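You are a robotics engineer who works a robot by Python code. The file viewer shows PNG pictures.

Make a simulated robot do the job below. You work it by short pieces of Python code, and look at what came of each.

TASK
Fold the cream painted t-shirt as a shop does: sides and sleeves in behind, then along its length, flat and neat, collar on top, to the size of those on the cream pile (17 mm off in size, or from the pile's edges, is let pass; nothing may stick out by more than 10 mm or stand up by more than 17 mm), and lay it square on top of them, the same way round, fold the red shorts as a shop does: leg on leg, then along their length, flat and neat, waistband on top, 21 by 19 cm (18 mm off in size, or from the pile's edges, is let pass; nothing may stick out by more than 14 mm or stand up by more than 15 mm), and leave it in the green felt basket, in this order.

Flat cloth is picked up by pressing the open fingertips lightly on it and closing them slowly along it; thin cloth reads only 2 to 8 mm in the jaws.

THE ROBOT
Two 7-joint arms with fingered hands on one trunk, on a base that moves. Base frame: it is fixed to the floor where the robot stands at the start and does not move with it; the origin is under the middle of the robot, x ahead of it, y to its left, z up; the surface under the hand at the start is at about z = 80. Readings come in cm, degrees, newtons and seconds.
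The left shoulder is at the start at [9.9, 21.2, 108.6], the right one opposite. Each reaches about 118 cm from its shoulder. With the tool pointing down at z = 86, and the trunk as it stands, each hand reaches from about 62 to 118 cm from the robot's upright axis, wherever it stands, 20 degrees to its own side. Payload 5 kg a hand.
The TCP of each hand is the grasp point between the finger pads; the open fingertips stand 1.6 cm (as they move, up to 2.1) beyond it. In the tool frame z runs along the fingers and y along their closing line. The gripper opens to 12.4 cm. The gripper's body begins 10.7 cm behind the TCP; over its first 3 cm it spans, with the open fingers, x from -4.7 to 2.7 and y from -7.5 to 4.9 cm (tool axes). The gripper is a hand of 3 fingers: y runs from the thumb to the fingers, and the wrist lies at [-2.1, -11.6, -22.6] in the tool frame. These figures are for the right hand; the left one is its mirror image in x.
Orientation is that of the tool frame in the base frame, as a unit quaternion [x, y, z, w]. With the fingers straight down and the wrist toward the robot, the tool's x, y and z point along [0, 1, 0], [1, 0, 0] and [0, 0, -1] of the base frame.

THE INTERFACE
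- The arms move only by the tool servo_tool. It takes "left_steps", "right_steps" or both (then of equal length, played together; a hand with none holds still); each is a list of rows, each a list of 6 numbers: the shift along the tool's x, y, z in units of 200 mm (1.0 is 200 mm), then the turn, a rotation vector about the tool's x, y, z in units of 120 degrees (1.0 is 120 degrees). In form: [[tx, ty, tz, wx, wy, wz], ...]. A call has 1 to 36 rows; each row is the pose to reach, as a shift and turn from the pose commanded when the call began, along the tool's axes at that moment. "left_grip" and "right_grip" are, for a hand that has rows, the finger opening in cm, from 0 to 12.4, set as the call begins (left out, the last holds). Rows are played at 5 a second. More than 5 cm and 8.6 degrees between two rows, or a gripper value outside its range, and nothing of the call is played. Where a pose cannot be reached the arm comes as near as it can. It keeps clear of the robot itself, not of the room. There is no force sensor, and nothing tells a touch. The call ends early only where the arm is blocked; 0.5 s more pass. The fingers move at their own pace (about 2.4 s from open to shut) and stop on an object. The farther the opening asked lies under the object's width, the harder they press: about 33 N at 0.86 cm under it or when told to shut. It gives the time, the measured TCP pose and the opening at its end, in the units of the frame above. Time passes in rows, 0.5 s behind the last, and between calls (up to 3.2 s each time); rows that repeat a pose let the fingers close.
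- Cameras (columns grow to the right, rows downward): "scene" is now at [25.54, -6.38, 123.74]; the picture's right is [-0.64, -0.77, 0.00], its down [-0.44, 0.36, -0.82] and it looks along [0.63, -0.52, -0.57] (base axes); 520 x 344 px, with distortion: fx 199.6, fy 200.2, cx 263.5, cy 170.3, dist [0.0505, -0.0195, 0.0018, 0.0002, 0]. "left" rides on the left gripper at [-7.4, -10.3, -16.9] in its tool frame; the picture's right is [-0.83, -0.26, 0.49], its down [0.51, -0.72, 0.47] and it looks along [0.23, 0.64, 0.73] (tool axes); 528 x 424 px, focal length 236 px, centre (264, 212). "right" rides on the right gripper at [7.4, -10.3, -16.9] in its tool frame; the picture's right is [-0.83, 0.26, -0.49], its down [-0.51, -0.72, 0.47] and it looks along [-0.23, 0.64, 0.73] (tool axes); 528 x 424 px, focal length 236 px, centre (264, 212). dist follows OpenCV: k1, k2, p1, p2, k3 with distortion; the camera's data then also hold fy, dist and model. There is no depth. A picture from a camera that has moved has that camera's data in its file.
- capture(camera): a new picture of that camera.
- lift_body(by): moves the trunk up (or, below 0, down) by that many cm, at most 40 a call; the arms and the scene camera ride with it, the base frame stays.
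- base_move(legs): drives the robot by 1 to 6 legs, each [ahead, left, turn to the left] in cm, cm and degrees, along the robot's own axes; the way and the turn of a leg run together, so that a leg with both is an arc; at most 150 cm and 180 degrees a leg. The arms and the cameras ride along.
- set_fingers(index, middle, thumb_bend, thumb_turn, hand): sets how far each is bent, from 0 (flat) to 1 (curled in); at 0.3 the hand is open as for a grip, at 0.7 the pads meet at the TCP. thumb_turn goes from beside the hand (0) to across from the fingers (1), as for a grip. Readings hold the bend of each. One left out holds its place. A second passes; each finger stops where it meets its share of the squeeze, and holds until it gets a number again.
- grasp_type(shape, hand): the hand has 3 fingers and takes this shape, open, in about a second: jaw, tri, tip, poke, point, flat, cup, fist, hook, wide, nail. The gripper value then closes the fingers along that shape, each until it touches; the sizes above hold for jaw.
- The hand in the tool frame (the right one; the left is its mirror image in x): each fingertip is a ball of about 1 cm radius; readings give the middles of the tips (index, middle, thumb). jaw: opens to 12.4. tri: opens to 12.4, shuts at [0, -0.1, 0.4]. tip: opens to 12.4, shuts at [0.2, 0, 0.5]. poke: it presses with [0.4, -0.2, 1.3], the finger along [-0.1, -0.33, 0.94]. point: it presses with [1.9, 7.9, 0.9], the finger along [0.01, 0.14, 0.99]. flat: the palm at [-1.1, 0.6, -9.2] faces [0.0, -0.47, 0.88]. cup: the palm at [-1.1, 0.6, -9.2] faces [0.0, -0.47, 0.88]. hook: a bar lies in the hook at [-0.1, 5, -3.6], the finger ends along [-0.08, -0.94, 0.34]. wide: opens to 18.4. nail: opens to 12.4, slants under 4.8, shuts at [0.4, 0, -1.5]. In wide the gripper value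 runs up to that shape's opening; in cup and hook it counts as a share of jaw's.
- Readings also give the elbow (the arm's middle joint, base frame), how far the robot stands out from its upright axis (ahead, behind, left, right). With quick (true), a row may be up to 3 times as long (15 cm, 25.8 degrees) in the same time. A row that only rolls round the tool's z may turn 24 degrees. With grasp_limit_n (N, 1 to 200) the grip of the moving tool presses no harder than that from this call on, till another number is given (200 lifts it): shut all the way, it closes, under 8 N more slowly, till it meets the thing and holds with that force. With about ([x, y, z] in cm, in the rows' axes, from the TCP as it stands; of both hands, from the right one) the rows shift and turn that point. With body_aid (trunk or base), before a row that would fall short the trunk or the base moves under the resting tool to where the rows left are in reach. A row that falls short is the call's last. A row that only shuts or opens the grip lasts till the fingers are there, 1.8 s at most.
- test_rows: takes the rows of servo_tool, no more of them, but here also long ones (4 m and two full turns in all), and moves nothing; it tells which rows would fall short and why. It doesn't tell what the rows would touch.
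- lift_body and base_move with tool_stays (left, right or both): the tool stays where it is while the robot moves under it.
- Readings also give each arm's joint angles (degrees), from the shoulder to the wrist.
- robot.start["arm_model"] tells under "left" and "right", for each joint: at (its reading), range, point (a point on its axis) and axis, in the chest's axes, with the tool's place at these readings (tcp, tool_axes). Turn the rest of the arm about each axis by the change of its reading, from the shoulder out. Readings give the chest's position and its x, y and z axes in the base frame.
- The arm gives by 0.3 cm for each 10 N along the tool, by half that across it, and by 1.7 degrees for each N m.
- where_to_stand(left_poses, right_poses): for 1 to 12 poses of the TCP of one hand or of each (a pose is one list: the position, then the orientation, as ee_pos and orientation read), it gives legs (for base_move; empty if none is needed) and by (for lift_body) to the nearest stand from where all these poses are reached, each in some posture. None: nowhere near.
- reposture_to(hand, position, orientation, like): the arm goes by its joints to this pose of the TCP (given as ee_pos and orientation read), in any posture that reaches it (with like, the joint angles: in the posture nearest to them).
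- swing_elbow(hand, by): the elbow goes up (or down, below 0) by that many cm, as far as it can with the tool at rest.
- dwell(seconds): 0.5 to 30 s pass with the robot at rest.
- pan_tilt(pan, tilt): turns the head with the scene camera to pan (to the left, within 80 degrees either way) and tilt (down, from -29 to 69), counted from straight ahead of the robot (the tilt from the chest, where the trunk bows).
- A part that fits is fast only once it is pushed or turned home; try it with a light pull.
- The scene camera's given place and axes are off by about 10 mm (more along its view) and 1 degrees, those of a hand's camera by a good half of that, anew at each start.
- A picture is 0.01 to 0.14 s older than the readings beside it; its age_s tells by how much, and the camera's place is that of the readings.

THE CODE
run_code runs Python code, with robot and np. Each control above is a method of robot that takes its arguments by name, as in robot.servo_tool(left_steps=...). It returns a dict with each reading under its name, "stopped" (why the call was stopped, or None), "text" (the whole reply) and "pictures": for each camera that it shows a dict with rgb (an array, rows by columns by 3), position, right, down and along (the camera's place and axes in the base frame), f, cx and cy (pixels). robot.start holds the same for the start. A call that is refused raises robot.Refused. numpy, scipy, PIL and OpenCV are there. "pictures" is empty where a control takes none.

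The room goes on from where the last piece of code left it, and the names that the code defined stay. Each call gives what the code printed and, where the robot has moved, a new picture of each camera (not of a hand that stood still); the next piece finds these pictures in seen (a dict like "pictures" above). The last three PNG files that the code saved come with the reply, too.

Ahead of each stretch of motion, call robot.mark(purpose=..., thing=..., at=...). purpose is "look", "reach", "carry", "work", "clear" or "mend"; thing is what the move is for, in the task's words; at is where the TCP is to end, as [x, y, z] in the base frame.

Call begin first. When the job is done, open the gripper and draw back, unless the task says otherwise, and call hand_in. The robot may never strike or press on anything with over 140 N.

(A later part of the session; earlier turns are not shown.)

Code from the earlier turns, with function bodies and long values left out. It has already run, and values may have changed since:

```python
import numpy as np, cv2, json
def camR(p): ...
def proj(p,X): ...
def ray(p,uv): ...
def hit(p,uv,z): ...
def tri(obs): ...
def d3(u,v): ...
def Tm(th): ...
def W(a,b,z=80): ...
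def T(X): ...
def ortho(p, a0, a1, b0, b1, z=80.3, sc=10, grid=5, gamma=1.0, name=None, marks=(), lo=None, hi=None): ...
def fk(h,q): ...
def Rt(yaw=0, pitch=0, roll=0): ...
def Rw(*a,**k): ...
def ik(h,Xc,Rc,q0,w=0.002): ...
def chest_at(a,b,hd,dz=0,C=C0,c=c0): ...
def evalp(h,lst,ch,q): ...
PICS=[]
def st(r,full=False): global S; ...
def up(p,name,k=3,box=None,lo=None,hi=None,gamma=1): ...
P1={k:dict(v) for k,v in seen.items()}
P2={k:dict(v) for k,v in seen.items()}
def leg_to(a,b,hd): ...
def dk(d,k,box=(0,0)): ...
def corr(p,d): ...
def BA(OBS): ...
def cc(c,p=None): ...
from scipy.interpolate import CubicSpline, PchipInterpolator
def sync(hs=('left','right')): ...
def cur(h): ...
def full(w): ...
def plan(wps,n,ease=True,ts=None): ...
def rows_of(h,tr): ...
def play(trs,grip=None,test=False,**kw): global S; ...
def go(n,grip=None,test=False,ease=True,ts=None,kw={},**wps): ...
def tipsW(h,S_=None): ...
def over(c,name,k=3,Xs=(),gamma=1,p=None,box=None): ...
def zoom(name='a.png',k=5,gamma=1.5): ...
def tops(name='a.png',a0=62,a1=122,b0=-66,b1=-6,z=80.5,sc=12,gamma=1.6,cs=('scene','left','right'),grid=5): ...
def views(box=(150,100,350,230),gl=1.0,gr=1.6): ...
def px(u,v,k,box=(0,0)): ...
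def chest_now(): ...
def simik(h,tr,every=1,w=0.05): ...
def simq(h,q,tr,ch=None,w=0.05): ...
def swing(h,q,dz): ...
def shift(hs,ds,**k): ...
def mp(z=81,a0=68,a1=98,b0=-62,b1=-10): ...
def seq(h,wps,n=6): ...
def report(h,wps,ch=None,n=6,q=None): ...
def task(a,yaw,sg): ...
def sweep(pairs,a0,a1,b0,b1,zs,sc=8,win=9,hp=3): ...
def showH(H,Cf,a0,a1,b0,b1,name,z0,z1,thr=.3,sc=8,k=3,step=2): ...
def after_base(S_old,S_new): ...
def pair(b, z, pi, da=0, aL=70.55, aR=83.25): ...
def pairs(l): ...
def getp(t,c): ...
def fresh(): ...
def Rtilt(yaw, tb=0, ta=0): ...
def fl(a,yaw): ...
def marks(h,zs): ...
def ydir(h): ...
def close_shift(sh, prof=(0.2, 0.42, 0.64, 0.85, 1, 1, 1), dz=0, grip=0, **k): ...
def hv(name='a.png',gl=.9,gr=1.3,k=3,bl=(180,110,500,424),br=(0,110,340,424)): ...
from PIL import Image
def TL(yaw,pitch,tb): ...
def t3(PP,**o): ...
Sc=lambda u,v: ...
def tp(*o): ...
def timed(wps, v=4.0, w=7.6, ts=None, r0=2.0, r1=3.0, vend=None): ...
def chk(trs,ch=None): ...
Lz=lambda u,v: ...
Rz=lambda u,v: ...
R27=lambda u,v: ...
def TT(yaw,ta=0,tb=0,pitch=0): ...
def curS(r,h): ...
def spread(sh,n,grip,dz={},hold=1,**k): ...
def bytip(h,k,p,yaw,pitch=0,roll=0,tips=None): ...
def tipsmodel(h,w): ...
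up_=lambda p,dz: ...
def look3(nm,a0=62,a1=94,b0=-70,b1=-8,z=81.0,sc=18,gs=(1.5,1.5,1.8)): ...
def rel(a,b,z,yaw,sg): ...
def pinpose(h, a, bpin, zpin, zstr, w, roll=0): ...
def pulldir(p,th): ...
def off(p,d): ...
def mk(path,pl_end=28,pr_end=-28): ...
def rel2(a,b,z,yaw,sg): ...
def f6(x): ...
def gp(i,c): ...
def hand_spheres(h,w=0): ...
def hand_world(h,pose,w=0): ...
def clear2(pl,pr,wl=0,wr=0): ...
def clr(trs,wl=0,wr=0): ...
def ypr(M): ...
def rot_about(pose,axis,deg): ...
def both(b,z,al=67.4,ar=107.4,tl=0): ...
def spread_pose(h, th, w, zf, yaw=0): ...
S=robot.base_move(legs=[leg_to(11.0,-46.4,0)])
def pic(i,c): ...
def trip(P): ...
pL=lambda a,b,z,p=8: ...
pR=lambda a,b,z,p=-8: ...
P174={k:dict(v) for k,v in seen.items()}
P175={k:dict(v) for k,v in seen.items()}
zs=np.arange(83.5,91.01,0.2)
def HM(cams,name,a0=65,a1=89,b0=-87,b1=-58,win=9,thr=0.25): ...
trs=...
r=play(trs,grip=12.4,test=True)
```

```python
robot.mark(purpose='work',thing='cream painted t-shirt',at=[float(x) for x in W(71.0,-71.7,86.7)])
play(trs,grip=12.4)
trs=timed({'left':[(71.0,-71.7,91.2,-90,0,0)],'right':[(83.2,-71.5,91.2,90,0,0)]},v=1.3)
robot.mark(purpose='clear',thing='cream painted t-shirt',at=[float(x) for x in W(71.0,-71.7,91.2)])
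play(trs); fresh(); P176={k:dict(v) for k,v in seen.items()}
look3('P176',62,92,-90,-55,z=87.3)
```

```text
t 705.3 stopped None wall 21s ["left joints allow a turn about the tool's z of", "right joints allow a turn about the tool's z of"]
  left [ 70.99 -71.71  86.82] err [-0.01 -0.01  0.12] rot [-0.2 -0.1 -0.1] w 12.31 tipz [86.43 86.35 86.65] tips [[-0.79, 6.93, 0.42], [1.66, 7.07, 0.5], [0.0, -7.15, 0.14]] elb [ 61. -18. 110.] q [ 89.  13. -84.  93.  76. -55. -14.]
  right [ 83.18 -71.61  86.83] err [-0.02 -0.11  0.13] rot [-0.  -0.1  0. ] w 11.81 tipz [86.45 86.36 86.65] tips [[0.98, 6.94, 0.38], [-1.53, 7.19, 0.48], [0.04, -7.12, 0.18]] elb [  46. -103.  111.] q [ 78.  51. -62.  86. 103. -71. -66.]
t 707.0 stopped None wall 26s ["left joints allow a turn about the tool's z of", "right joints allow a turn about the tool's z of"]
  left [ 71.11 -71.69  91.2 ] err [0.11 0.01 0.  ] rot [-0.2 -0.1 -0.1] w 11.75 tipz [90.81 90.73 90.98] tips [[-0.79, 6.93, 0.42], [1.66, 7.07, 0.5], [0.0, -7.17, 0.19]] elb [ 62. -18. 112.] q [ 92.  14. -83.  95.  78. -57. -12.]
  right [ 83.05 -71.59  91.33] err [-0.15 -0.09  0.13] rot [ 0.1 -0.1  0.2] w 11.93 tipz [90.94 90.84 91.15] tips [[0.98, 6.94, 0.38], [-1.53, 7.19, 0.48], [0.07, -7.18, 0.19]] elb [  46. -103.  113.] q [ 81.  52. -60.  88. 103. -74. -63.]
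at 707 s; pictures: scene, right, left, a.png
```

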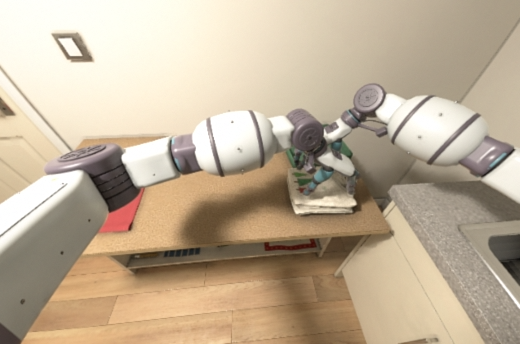

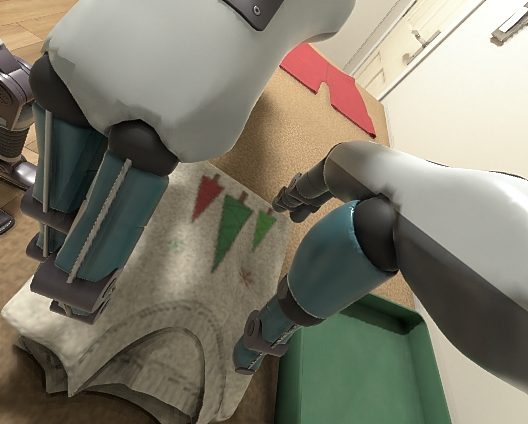

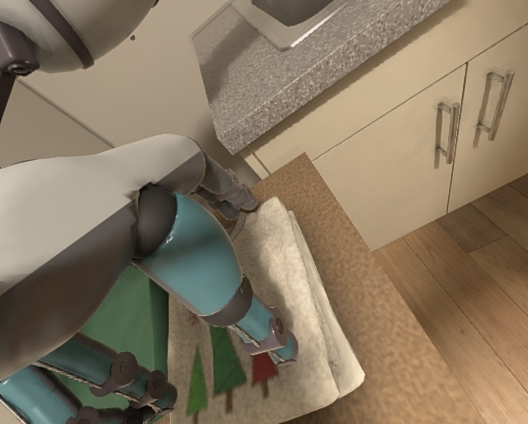

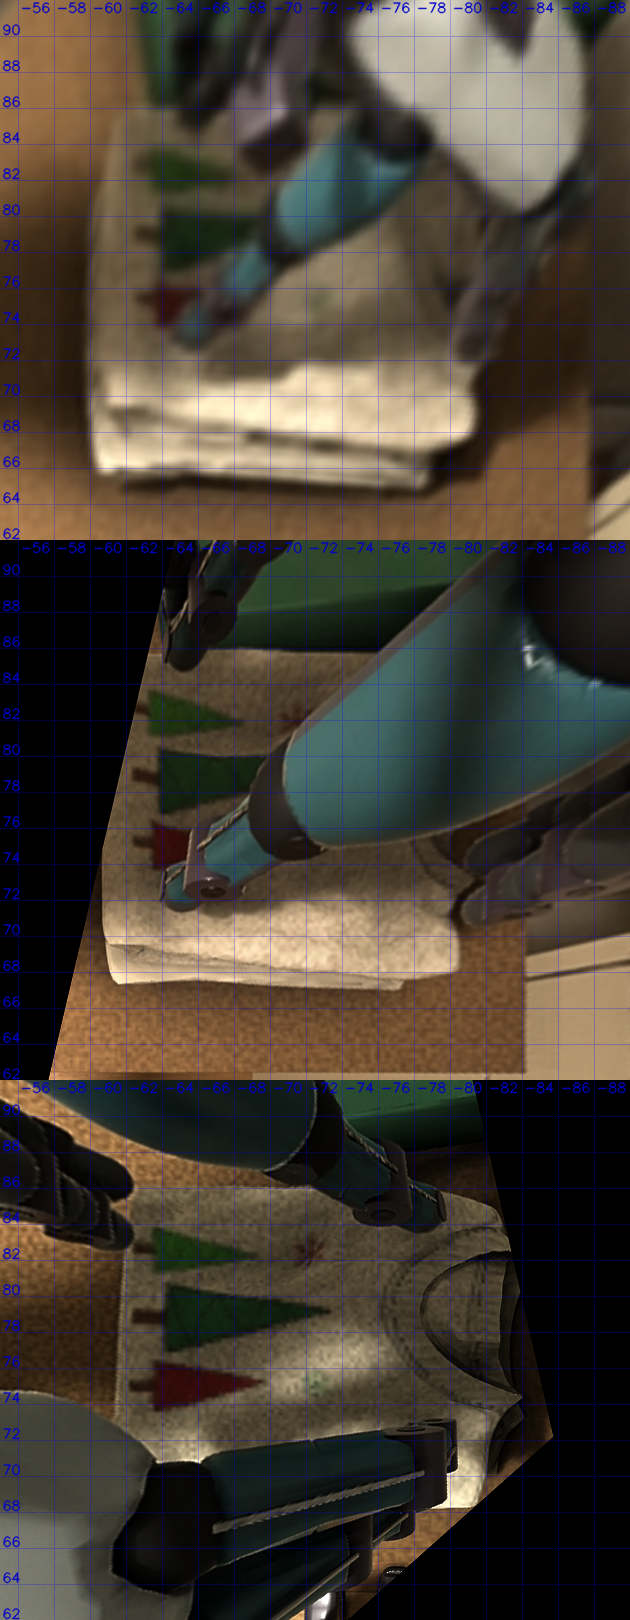

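```python
import re
names=sorted([k for k in globals() if re.fullmatch(r'P\d*[a-z]?',k)],key=lambda s:int(re.sub(r'\D','',s) or 0))
print(names[:30])
for n in names[:14]:
    v=globals()[n]
    if isinstance(v,dict):
        print(n,{c:(T(np.array(p['position'])).round(0).tolist()) for c,p in v.items() if isinstance(p,dict) and 'position' in p})
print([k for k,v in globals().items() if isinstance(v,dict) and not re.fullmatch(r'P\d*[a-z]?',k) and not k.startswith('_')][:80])
```

```text
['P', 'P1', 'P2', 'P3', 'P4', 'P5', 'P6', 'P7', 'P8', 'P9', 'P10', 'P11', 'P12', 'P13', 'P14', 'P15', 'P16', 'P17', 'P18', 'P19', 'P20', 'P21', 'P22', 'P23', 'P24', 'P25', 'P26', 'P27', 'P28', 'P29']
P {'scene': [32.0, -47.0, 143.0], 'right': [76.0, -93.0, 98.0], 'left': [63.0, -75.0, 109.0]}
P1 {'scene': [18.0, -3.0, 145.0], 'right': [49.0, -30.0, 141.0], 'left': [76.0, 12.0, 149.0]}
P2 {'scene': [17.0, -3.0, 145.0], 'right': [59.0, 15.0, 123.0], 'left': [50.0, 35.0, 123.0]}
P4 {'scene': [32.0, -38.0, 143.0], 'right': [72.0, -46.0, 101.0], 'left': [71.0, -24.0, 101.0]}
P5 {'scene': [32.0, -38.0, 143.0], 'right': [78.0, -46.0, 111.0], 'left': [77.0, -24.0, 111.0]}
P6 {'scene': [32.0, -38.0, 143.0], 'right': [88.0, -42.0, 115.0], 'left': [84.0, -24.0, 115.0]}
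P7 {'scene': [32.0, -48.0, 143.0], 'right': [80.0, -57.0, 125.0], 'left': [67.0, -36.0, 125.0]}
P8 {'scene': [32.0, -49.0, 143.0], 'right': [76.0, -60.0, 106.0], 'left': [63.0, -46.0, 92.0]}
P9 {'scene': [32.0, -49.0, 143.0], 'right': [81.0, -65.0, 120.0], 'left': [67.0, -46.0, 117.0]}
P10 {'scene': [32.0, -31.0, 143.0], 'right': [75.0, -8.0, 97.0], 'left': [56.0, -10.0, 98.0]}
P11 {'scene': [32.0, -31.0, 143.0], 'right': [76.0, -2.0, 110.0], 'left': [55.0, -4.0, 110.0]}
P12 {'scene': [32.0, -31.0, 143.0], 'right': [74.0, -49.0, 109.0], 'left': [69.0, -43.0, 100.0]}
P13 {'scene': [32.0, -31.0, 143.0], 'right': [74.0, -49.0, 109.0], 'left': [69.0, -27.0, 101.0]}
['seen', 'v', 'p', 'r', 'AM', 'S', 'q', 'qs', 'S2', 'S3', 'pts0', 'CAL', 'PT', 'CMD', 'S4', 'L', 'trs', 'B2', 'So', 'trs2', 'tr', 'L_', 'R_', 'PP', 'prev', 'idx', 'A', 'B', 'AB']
at 707 s; pictures: none, as the robot has not moved
```

```python
for k in ['PT','L','pts0','L_','R_']:
    v=globals()[k]
    print(k,{kk:(np.round(T(np.array(vv)),1).tolist() if np.shape(vv)==(3,) else type(vv).__name__) for kk,vv in list(v.items())[:30]})
im1=ortho(cc('left',P1['left']),60,122,-70,35,z=80.6,sc=14,grid=5)
im2=ortho(cc('right',P1['right']),60,122,-70,35,z=80.6,sc=14,grid=5)
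Image.fromarray(np.vstack([im1,im2])).save('a.png')
im1=ortho(cc('right',P2['right']),62,118,-12,35,z=80.8,sc=18,grid=5)
im2=ortho(cc('left',P2['left']),62,118,-12,35,z=80.8,sc=18,grid=5)
Image.fromarray(np.hstack([im1,im2])).save('b.png')
```

```text
PT {'PFL': [85.7, -63.2, 82.7], 'PNL': [66.9, -61.7, 86.3], 'PcolF': [82.6, -84.4, 82.9], 'Pgfl': [73.4, -72.3, 83.7], 'Pgtip': [77.2, -73.8, 83.6], 'Prfl': [81.4, -71.9, 83.7], 'Prtip': [73.4, -70.0, 83.5], 'colF': [96.6, -58.7, 80.2], 'colN': [86.0, -59.0, 79.6], 'crotch': [89.6, 7.7, 80.3], 'farin': [93.0, -5.1, 80.8], 'farout': [112.0, -4.2, 81.0], 'gfl': [87.0, -46.2, 80.4], 'gtip': [91.2, -47.5, 80.4], 'hemfar': [107.1, -13.5, 80.5], 'hemnear': [74.1, -13.8, 80.6], 'ltip': [95.0, -42.4, 80.4], 'nearin': [87.3, -5.4, 80.6], 'nearout': [68.3, -6.4, 81.0], 'rfl': [95.0, -45.6, 80.4], 'rtip': [87.3, -43.5, 80.5], 'slFlo': [111.3, -38.1, 80.6], 'slFtop': [117.4, -47.4, 80.2], 'slNlo': [70.6, -38.5, 80.7], 'slNtop': [65.0, -47.8, 80.6], 'tabFL': [120.1, 33.1, 80.1], 'tabNL': [62.1, 33.2, 80.1], 'tabNR': [61.9, -92.6, 80.1], 'wfar': [101.4, 28.2, 81.8], 'wmid': [88.8, 24.4, 80.7]}
L {'stopped': 'NoneType', 'text': 'str', 't': 'float', 'left_ee_pos': [72.2, -72.6, 96.5], 'left_orientation': 'list', 'left_gripper_width': 'float', 'left_shape': 'str', 'left_bend': 'list', 'left_fingertips': 'list', 'left_joint angles': 'list', 'left_elbow': [62.8, -19.1, 116.3], 'right_ee_pos': [84.0, -72.8, 96.5], 'right_orientation': 'list', 'right_gripper_width': 'float', 'right_shape': 'str', 'right_bend': 'list', 'right_fingertips': 'list', 'right_joint angles': 'list', 'right_elbow': [45.6, -103.0, 113.3], "left joints allow a turn about the tool's z of": 'list', "right joints allow a turn about the tool's z of": 'list', 'trunk travel left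 (down, up)': 'list', 'robot x, y, heading': [11.1, -46.4, -23.5], 'stands out': 'list', 'chest position': [15.1, -46.6, 129.4], 'chest axes': 'list', 'head pan, tilt': 'list'}
pts0 {'wfar': 'dict', 'wnear': 'dict', 'crotch': 'dict', 'farout': 'dict', 'farin': 'dict', 'nearin': 'dict', 'nearout': 'dict', 'tabFL': 'dict', 'hemfar': 'dict', 'hemnear': 'dict'}
L_ {'stopped': 'NoneType', 'text': 'str', 't': 'float', 'left_ee_pos': [69.8, -28.0, 93.9], 'left_orientation': 'list', 'left_gripper_width': 'float', 'left_shape': 'str', 'left_bend': 'list', 'left_fingertips': 'list', 'left_joint angles': 'list', 'left_elbow': [40.5, 14.1, 115.2], 'right_ee_pos': [87.2, -52.3, 91.4], 'right_orientation': 'list', 'right_gripper_width': 'float', 'right_shape': 'str', 'right_bend': 'list', 'right_fingertips': 'list', 'right_joint angles': 'list', 'right_elbow': [53.4, -92.4, 109.4], "left joints allow a turn about the tool's z of": 'list', "right joints allow a turn about the tool's z of": 'list', 'trunk travel left (down, up)': 'list', 'robot x, y, heading': [11.1, -46.4, -23.5], 'stands out': 'list', 'chest position': [15.2, -46.7, 129.3], 'chest axes': 'list', 'head pan, tilt': 'list'}
R_ {'position': [70.8, -67.4, 106.0], 'right': [0.6, 0.3, 0.7], 'down': [0.6, -0.7, -0.3], 'along': [0.4, 0.6, -0.6], 'f': 'float', 'cx': 'float', 'cy': 'float', 'age_s': 'float', 'rgb': 'ndarray'}
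at 707 s; pictures: a.png, b.png
```

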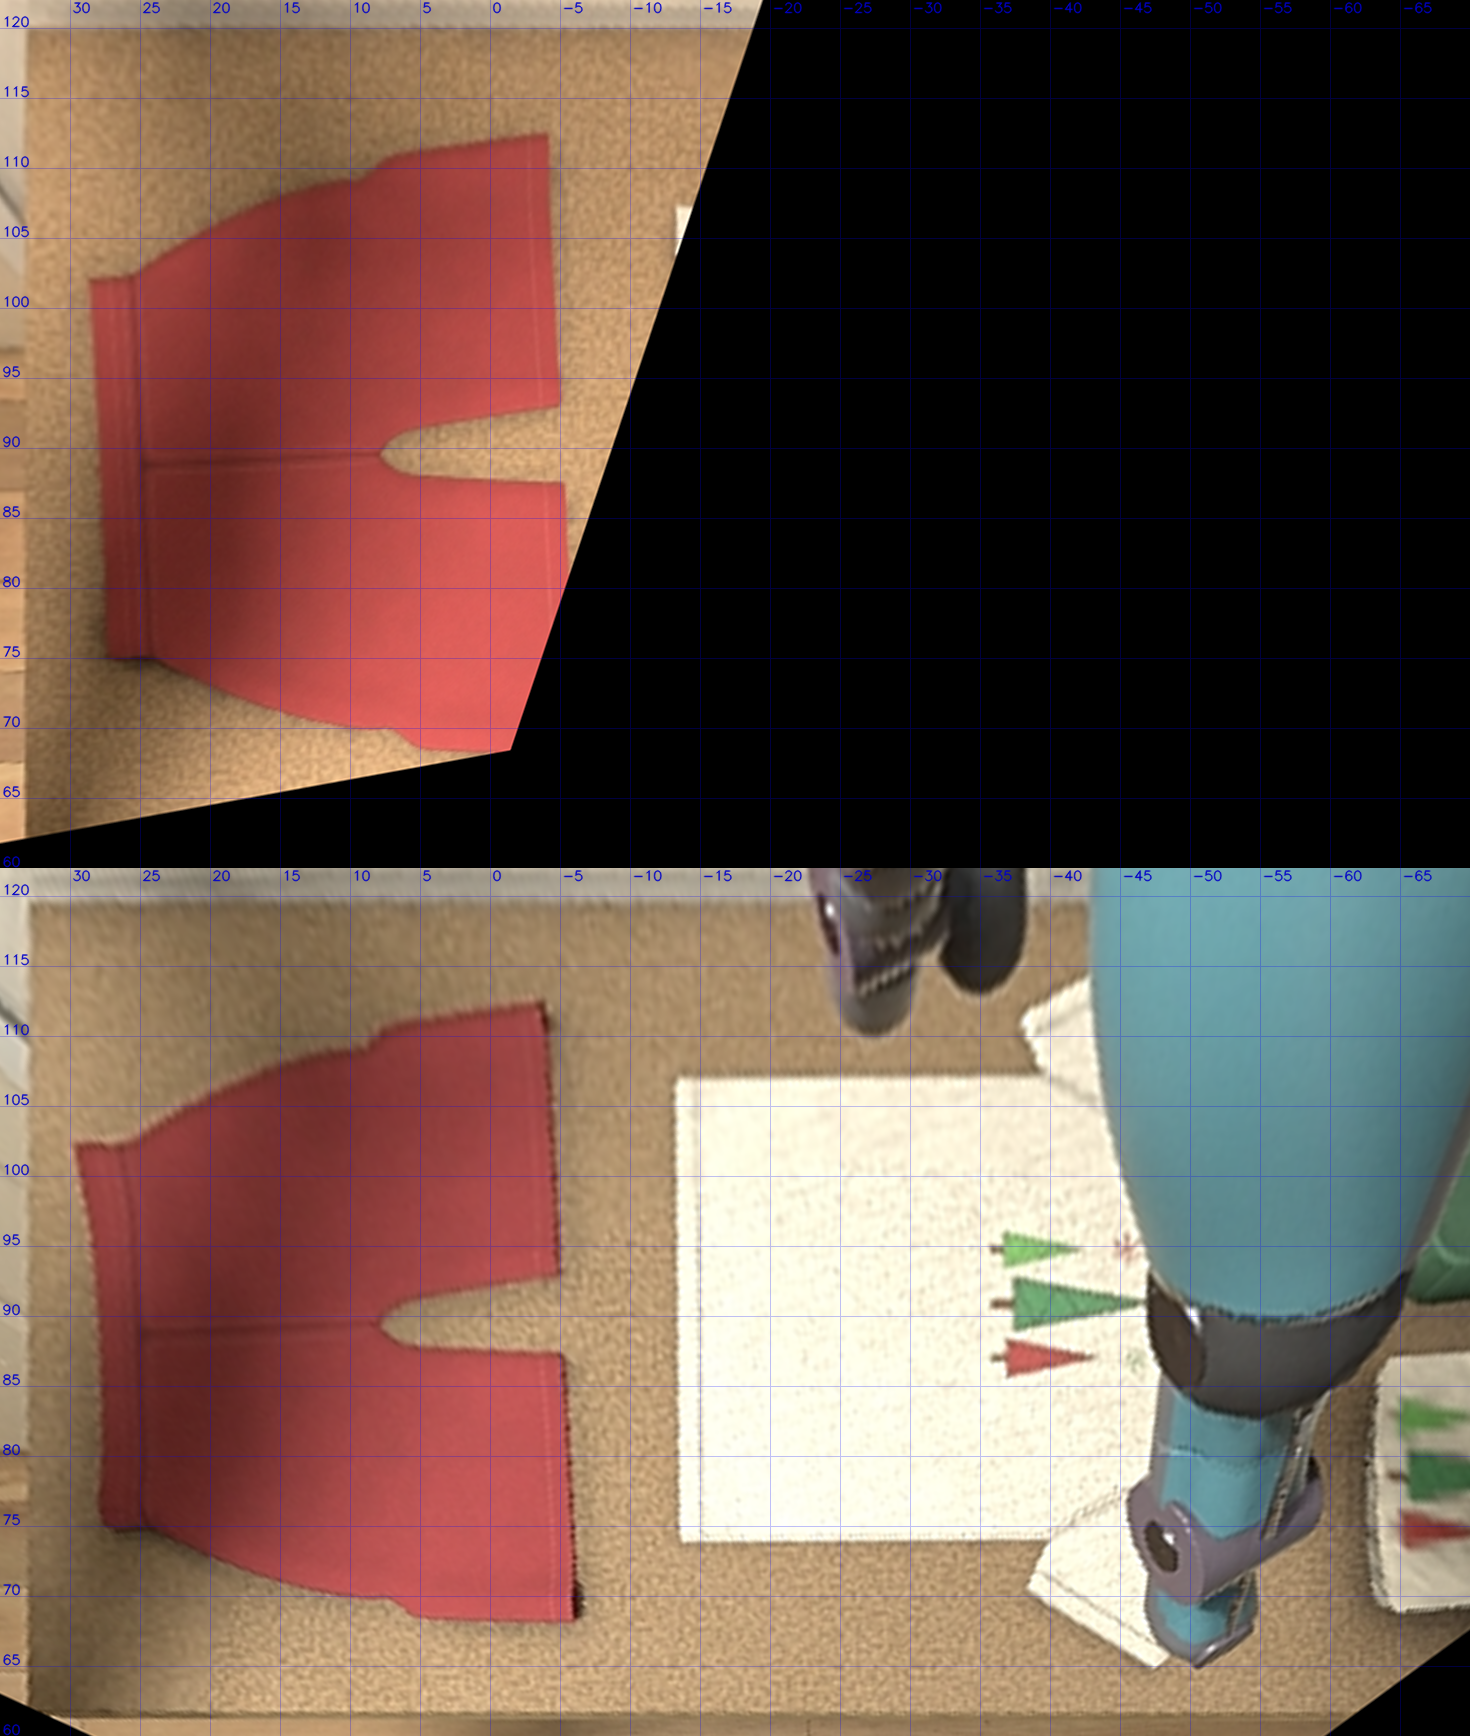

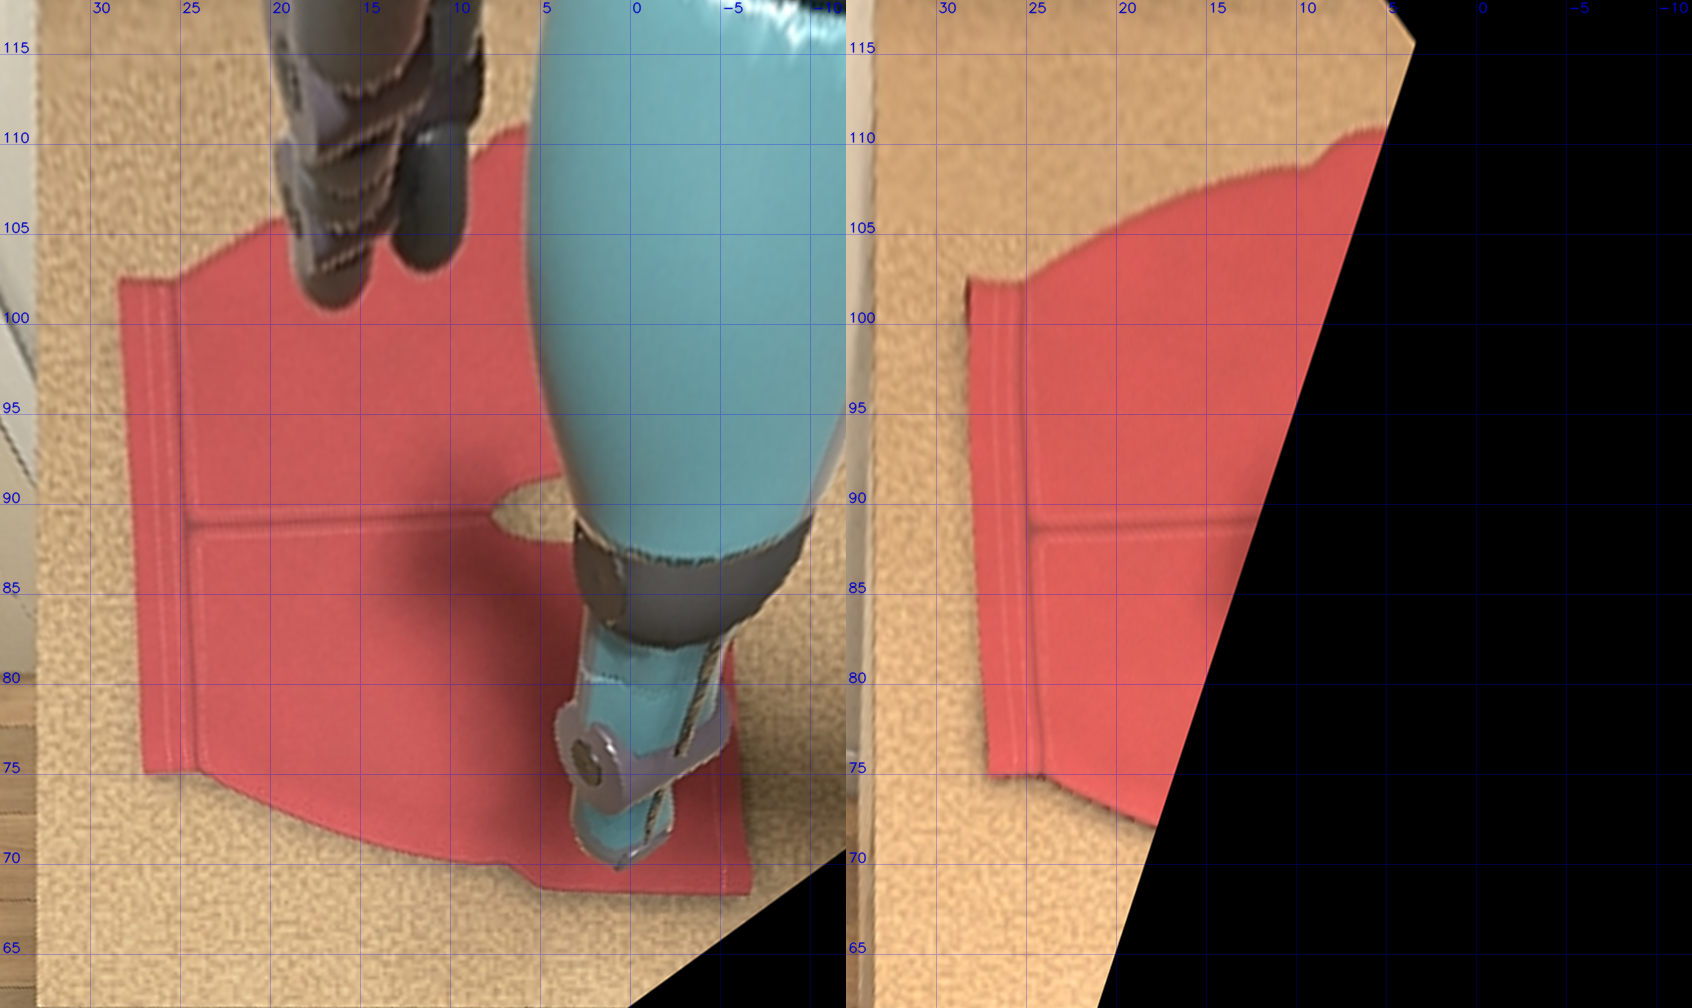

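```python
print(S['stands out'],S['trunk travel left (down, up)'],T(S['chest position']),S['chest axes'],S['robot x, y, heading'])
```

```text
[79.5, 26.0, 36.1, 66.0] [-47.6, 8.8] [ 15.70020388 -46.36507412 129.2       ] [[0.8459, -0.3661, -0.3878], [0.3972, 0.9177, 0.0], [0.3559, -0.1541, 0.9217]] [-8.02, -47.12, -23.3]
at 707 s; pictures: none, as the robot has not moved
```

```python
O_=np.array([88.65,27.55]); ang=np.radians(2.5); U_=np.array([np.sin(ang),-np.cos(ang)]); V_=np.array([np.cos(ang),np.sin(ang)])
def SH(u,v,z,yaw=2.5,pitch=0,roll=0):
    p=O_+u*U_+v*V_; return (p[0],p[1],z,yaw,pitch,roll)
def toSH(p): d=np.array(p[:2])-O_; return np.r_[d@U_,d@V_,p[2:3]].round(2)
def arc(u,Rr,z0=81.5,yaw=2.5):
    return [SH(u,0.86*Rr,z0+0.2*Rr,yaw,0),SH(u,0.58*Rr,z0+0.58*Rr,yaw,0),SH(u,0.0,z0+0.95*Rr,yaw,8),SH(u,-0.5*Rr,z0+0.74*Rr,yaw,22),SH(u,-0.8*Rr,z0+1+0.33*Rr,yaw,32),SH(u,-Rr+0.9,83.6,yaw,35)]
C0,c0=chest_now(); print(c0)
dB=12.5+46.4
w1={'left':[(72,-69,96,-88,-6,0),(77,-54,101,-62,-14,0)],'right':[(83.6,-71.5,96,90,-4,0),(87,-69,101,78,-12,0)]}
w2={'left':[(88,-41,101,-28,-8,0),tuple(np.array(SH(2.3,9,95))-np.r_[0,dB,0,0,0,0])],'right':[(95,-65,101,45,-12,0),tuple(np.array(SH(29.5,17,95))-np.r_[0,dB,0,0,0,0])]}
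tr=timed({h:w1[h]+w2[h] for h in w1}); chk(tr); clr(tr,12,12)
qend={h:simq(h,S[h+'_joint angles'],tr[h])[-1][0] for h in tr}
def dense(wps,n=8):
    Wp=np.array([full(w) for w in wps]); t=np.arange(len(Wp)); return PchipInterpolator(t,Wp,axis=0)(np.linspace(0,len(Wp)-1,(len(Wp)-1)*n+1))
def chk2(h,q,wps,ch,lab=''):
    o=simq(h,q,dense(wps),ch); Q=np.array([x[0] for x in o])
    print(lab,h,'maxstep',np.abs(np.diff(Q,axis=0)).max().round(0),'|q6|min',np.abs(Q[:,5]).min().round(0),'err',max(x[1] for x in o).round(1),'marg',min(x[2] for x in o).round(0),'end',Q[-1].round(0),'elb',o[-1][3][3].round(0),'elbzmin',min(x[3][3][2] for x in o).round(0)); return Q[-1]
for da in (-4,0,4,8):
    ch=(C0,c0+np.array([da,dB,0]))
    chk2('left',qend['left'],[SH(2.3,9+da,95),SH(2.3,12.6,81.4)]+arc(2.3,11.6),ch,da)
    chk2('right',qend['right'],[SH(29.5,17+da,95),SH(29.5,21,81.4)]+arc(29.5,20),ch,da)
```

```text
[ 15.70020388 -46.36507412 129.2       ]
left 18 rows; maxstep 6.0 |q6|min 59.0 err 0.1 marg 37.0 end [ 97.  37. -81.  91.  46. -70.  61.] elb [ 56.   1. 118.]
right 18 rows; maxstep 8.0 |q6|min 65.0 err 0.1 marg 33.0 end [ 93.  29. -69.  72.  47. -65.  41.] elb [ 59. -88. 115.]
hand clearance 3.8
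-4 left maxstep 4.0 |q6|min 55.0 err 0.0 marg 26.0 end [ 74.  47. -89. 117. -21. -74.  97.] elb [ 41.  66. 106.] elbzmin 106.0
-4 right maxstep 5.0 |q6|min 47.0 err 0.1 marg 16.0 end [ 58.  55. -76. 126. -28. -67.  91.] elb [ 32. -46. 104.] elbzmin 104.0
0 left maxstep 4.0 |q6|min 58.0 err 0.0 marg 21.0 end [ 73.  49. -91. 122. -23. -77.  98.] elb [ 44.  67. 106.] elbzmin 106.0
0 right maxstep 4.0 |q6|min 52.0 err 0.0 marg 11.0 end [ 56.  57. -79. 130. -31. -70.  93.] elb [ 34. -47. 105.] elbzmin 105.0
4 left maxstep 4.0 |q6|min 61.0 err 0.0 marg 16.0 end [ 71.  50. -93. 126. -26. -81.  98.] elb [ 47.  68. 106.] elbzmin 106.0
4 right maxstep 4.0 |q6|min 55.0 err 0.1 marg 7.0 end [ 55.  59. -82. 134. -34. -73.  94.] elb [ 37. -48. 105.] elbzmin 105.0
8 left maxstep 4.0 |q6|min 63.0 err 0.0 marg 11.0 end [ 70.  51. -96. 130. -29. -85.  99.] elb [ 49.  69. 106.] elbzmin 106.0
8 right maxstep 4.0 |q6|min 58.0 err 0.1 marg 2.0 end [ 53.  60. -85. 137. -38. -76.  95.] elb [ 40. -48. 105.] elbzmin 105.0
at 707 s; pictures: none, as the robot has not moved
```

```python
def mos(lst,name,k=1.6,cols=2):
    ims=[cv2.resize(cv2.copyMakeBorder(p['rgb'],0,424-p['rgb'].shape[0],0,528-p['rgb'].shape[1],cv2.BORDER_CONSTANT),None,fx=k,fy=k) for p in lst]
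    while len(ims)%cols: ims.append(ims[0]*0)
    Image.fromarray(np.vstack([np.hstack(ims[i:i+cols]) for i in range(0,len(ims),cols)])).save(name)
mos([P1['scene'],P2['left'],P1['left'],P176['right']],'a.png')
c=[(i,c,p) for i,c,p in PICS if c=='right' and T(np.array(p['along']))[1]>0.6 and T(np.array(p['along']))[0]<0.0]
print(len(c),[(i,T(np.array(p['position'])).round(0).tolist(),T(np.array(p['along'])).round(2).tolist()) for i,_,p in c[::max(1,len(c)//8)]])
```

```text
0 []
at 707 s; pictures: a.png
```

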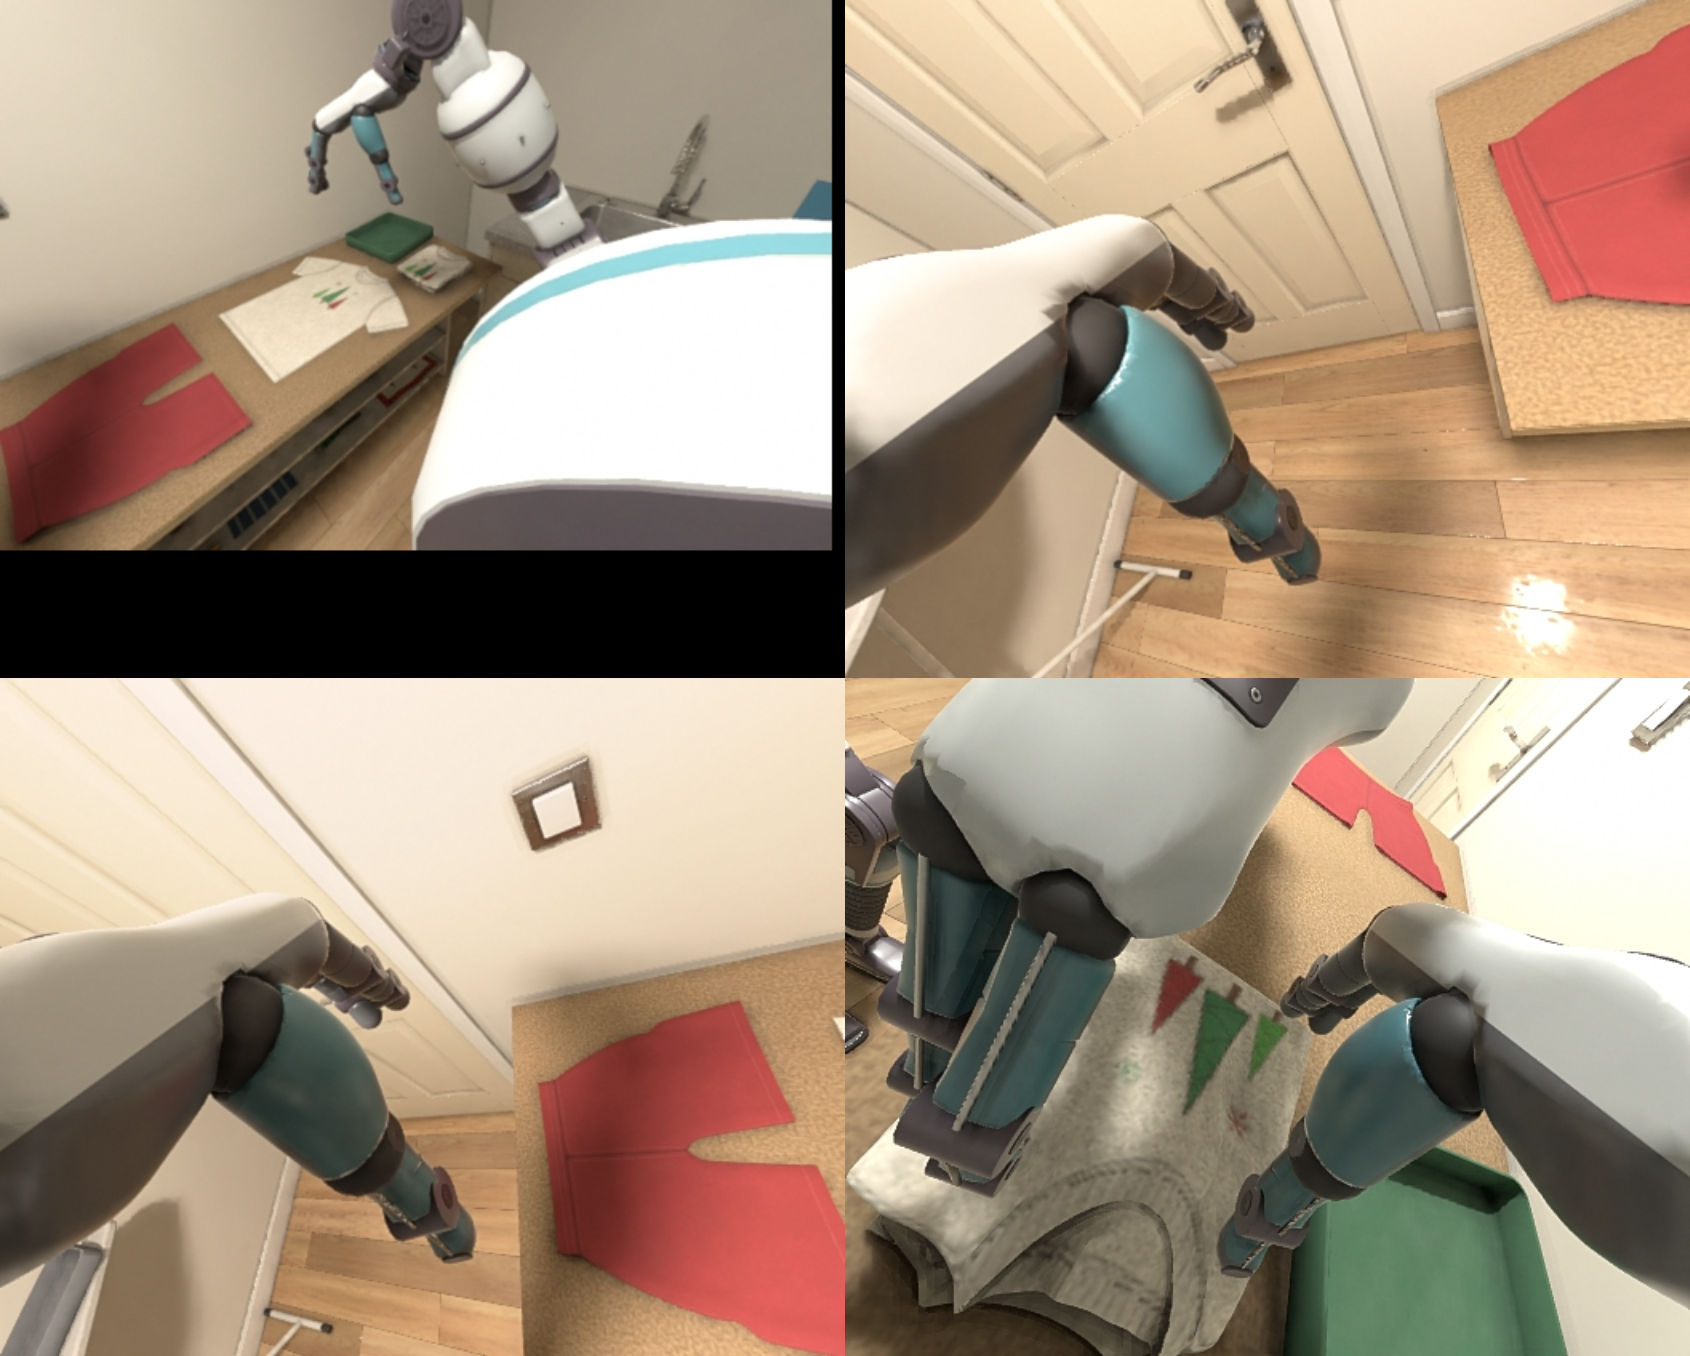

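```python
p2=cc('left',P2['left']); p1=cc('left',P1['left'])
print(T(hit(p2,((1187-845)/1.6,574/1.6),2)).round(0),T(hit(p2,((1118-845)/1.6,565/1.6),2)).round(0),T(hit(p1,(328/1.6,(1328-678)/1.6),2)).round(0))
for z in (80,90): print(T(hit(p1,(105/1.6,(1250-678)/1.6),z)).round(0),T(hit(p1,(65/1.6,(1350-678)/1.6),z)).round(0))
trs=timed(w1); chk(trs); clr(trs,12,12); r=play(trs,test=True)
```

```text
[ 40. 136.   2.] [ 40. 171.   2.] [ 41. 136.   2.]
[ 63. 162.  80.] [ 40. 160.  80.]
[ 65. 140.  90.] [ 45. 139.  90.]
left 9 rows; maxstep 5.0 |q6|min 58.0 err 0.0 marg 37.0 end [103.  27. -82. 103.  78. -73.  13.] elb [ 61.  -6. 122.]
right 9 rows; maxstep 5.0 |q6|min 74.0 err 0.0 marg 34.0 end [ 93.  47. -64.  89.  92. -81. -40.] elb [  51. -100.  118.]
hand clearance 2.2
every row is in reach
left fingertips at the last pose, as now bent (base frame): [[48.8, -86.9, 98.8], [51.2, -86.9, 98.8], [48.5, -73.3, 102.5]]
right fingertips at the last pose, as now bent (base frame): [[55.4, -92.0, 99.2], [57.5, -93.3, 99.1], [48.0, -103.7, 102.4]]
at 709 s; pictures: scene
```

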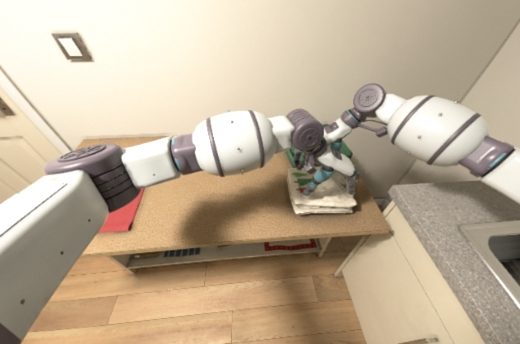

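```python
robot.mark(purpose='clear',thing='cream painted t-shirt',at=[float(x) for x in W(77,-54,101)])
play(trs,grip=4.2); fresh(); P177={k:dict(v) for k,v in seen.items()}
look3('P177',62,92,-90,-55,z=87.2)
```

```text
t 711.7 stopped None wall 3s ["left joints allow a turn about the tool's z of", "right joints allow a turn about the tool's z of"]
  left [ 77.   -53.94 100.99] err [-0.    0.06 -0.01] rot [0.  0.  0.2] w 4.3 tipz [ 99.76  99.89 101.44] tips [[-0.78, 3.13, 0.49], [1.59, 3.09, 0.36], [0.07, -3.16, 0.33]] elb [ 61.  -6. 122.] q [103.  27. -82. 103.  77. -73.  13.]
  right [ 86.98 -69.11 101.07] err [-0.02 -0.11  0.07] rot [-0.1 -0.1 -0. ] w 6.49 tipz [ 99.89  99.94 101.87] tips [[0.81, 2.99, 0.57], [-1.54, 3.09, 0.5], [-0.01, -5.52, 0.35]] elb [  51. -100.  118.] q [ 93.  47. -64.  89.  92. -81. -40.]
at 712 s; pictures: scene, right, left, a.png
```

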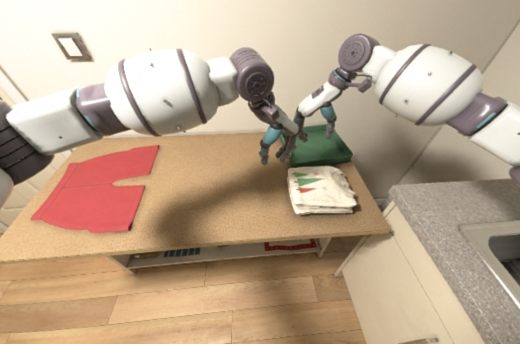

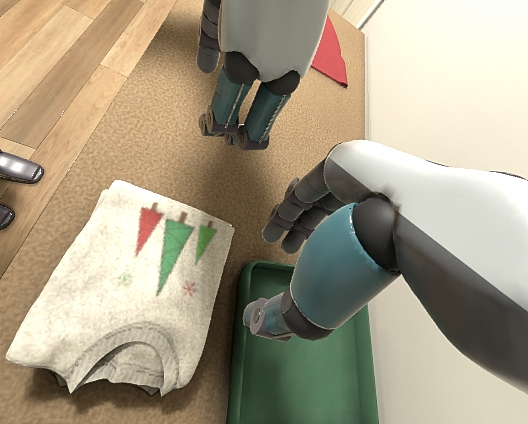

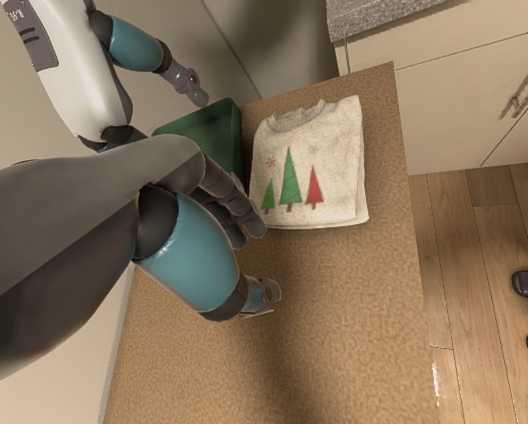

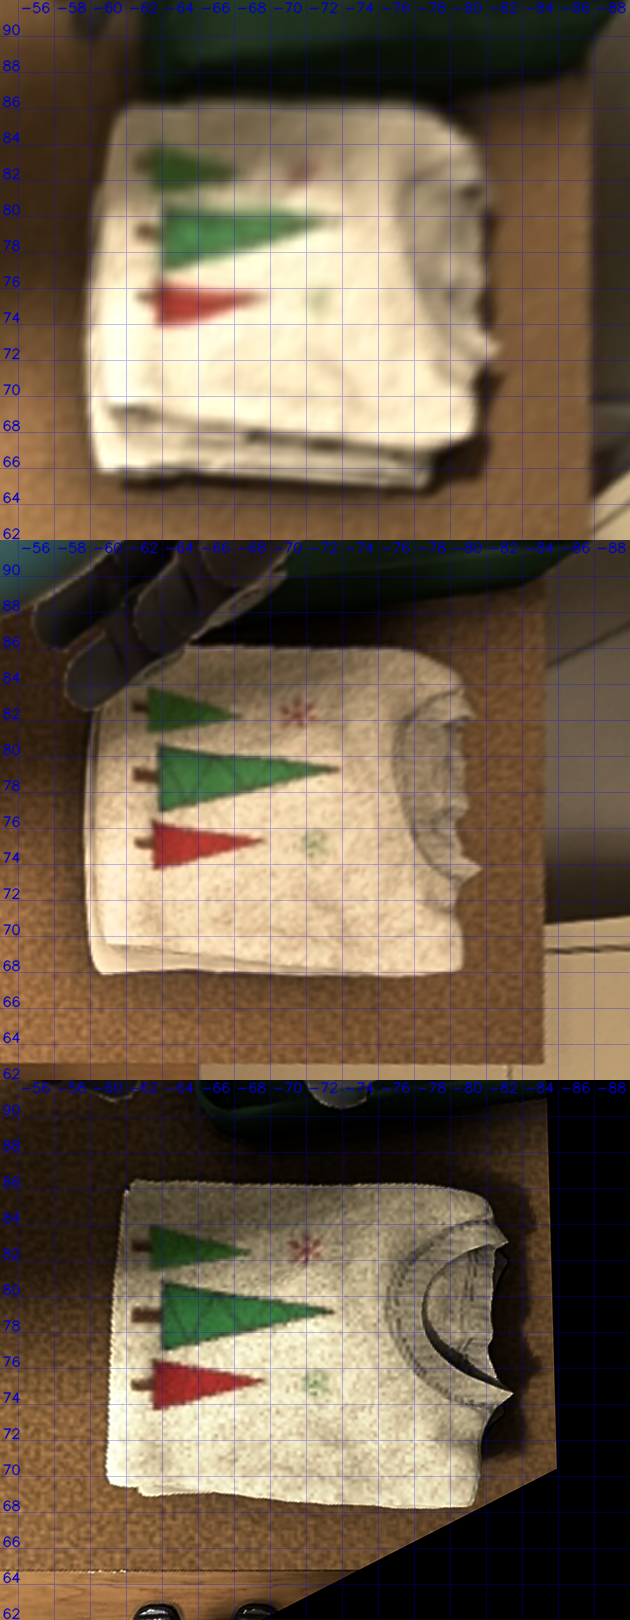

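```python
r3=HM([cc('left',P177['left']),cc('right',P177['right'])],'a.png',win=13,thr=0.2)
r4=HM([cc('left',P177['left']),cc('right',P177['right']),cc('left',P176['left']),cc('right',P176['right'])],'b.png',win=11,thr=0.1)
a=over('left',None,k=7,p=P177['left'],box=(235,80,385,240)); b=over('right',None,k=4,p=P177['right'],box=(0,144,245,424))
Image.fromarray(np.hstack([a,b[:1120]])[:,:2000]).save('c.png')
```

```text
at 712 s; pictures: a.png, b.png, c.png
```

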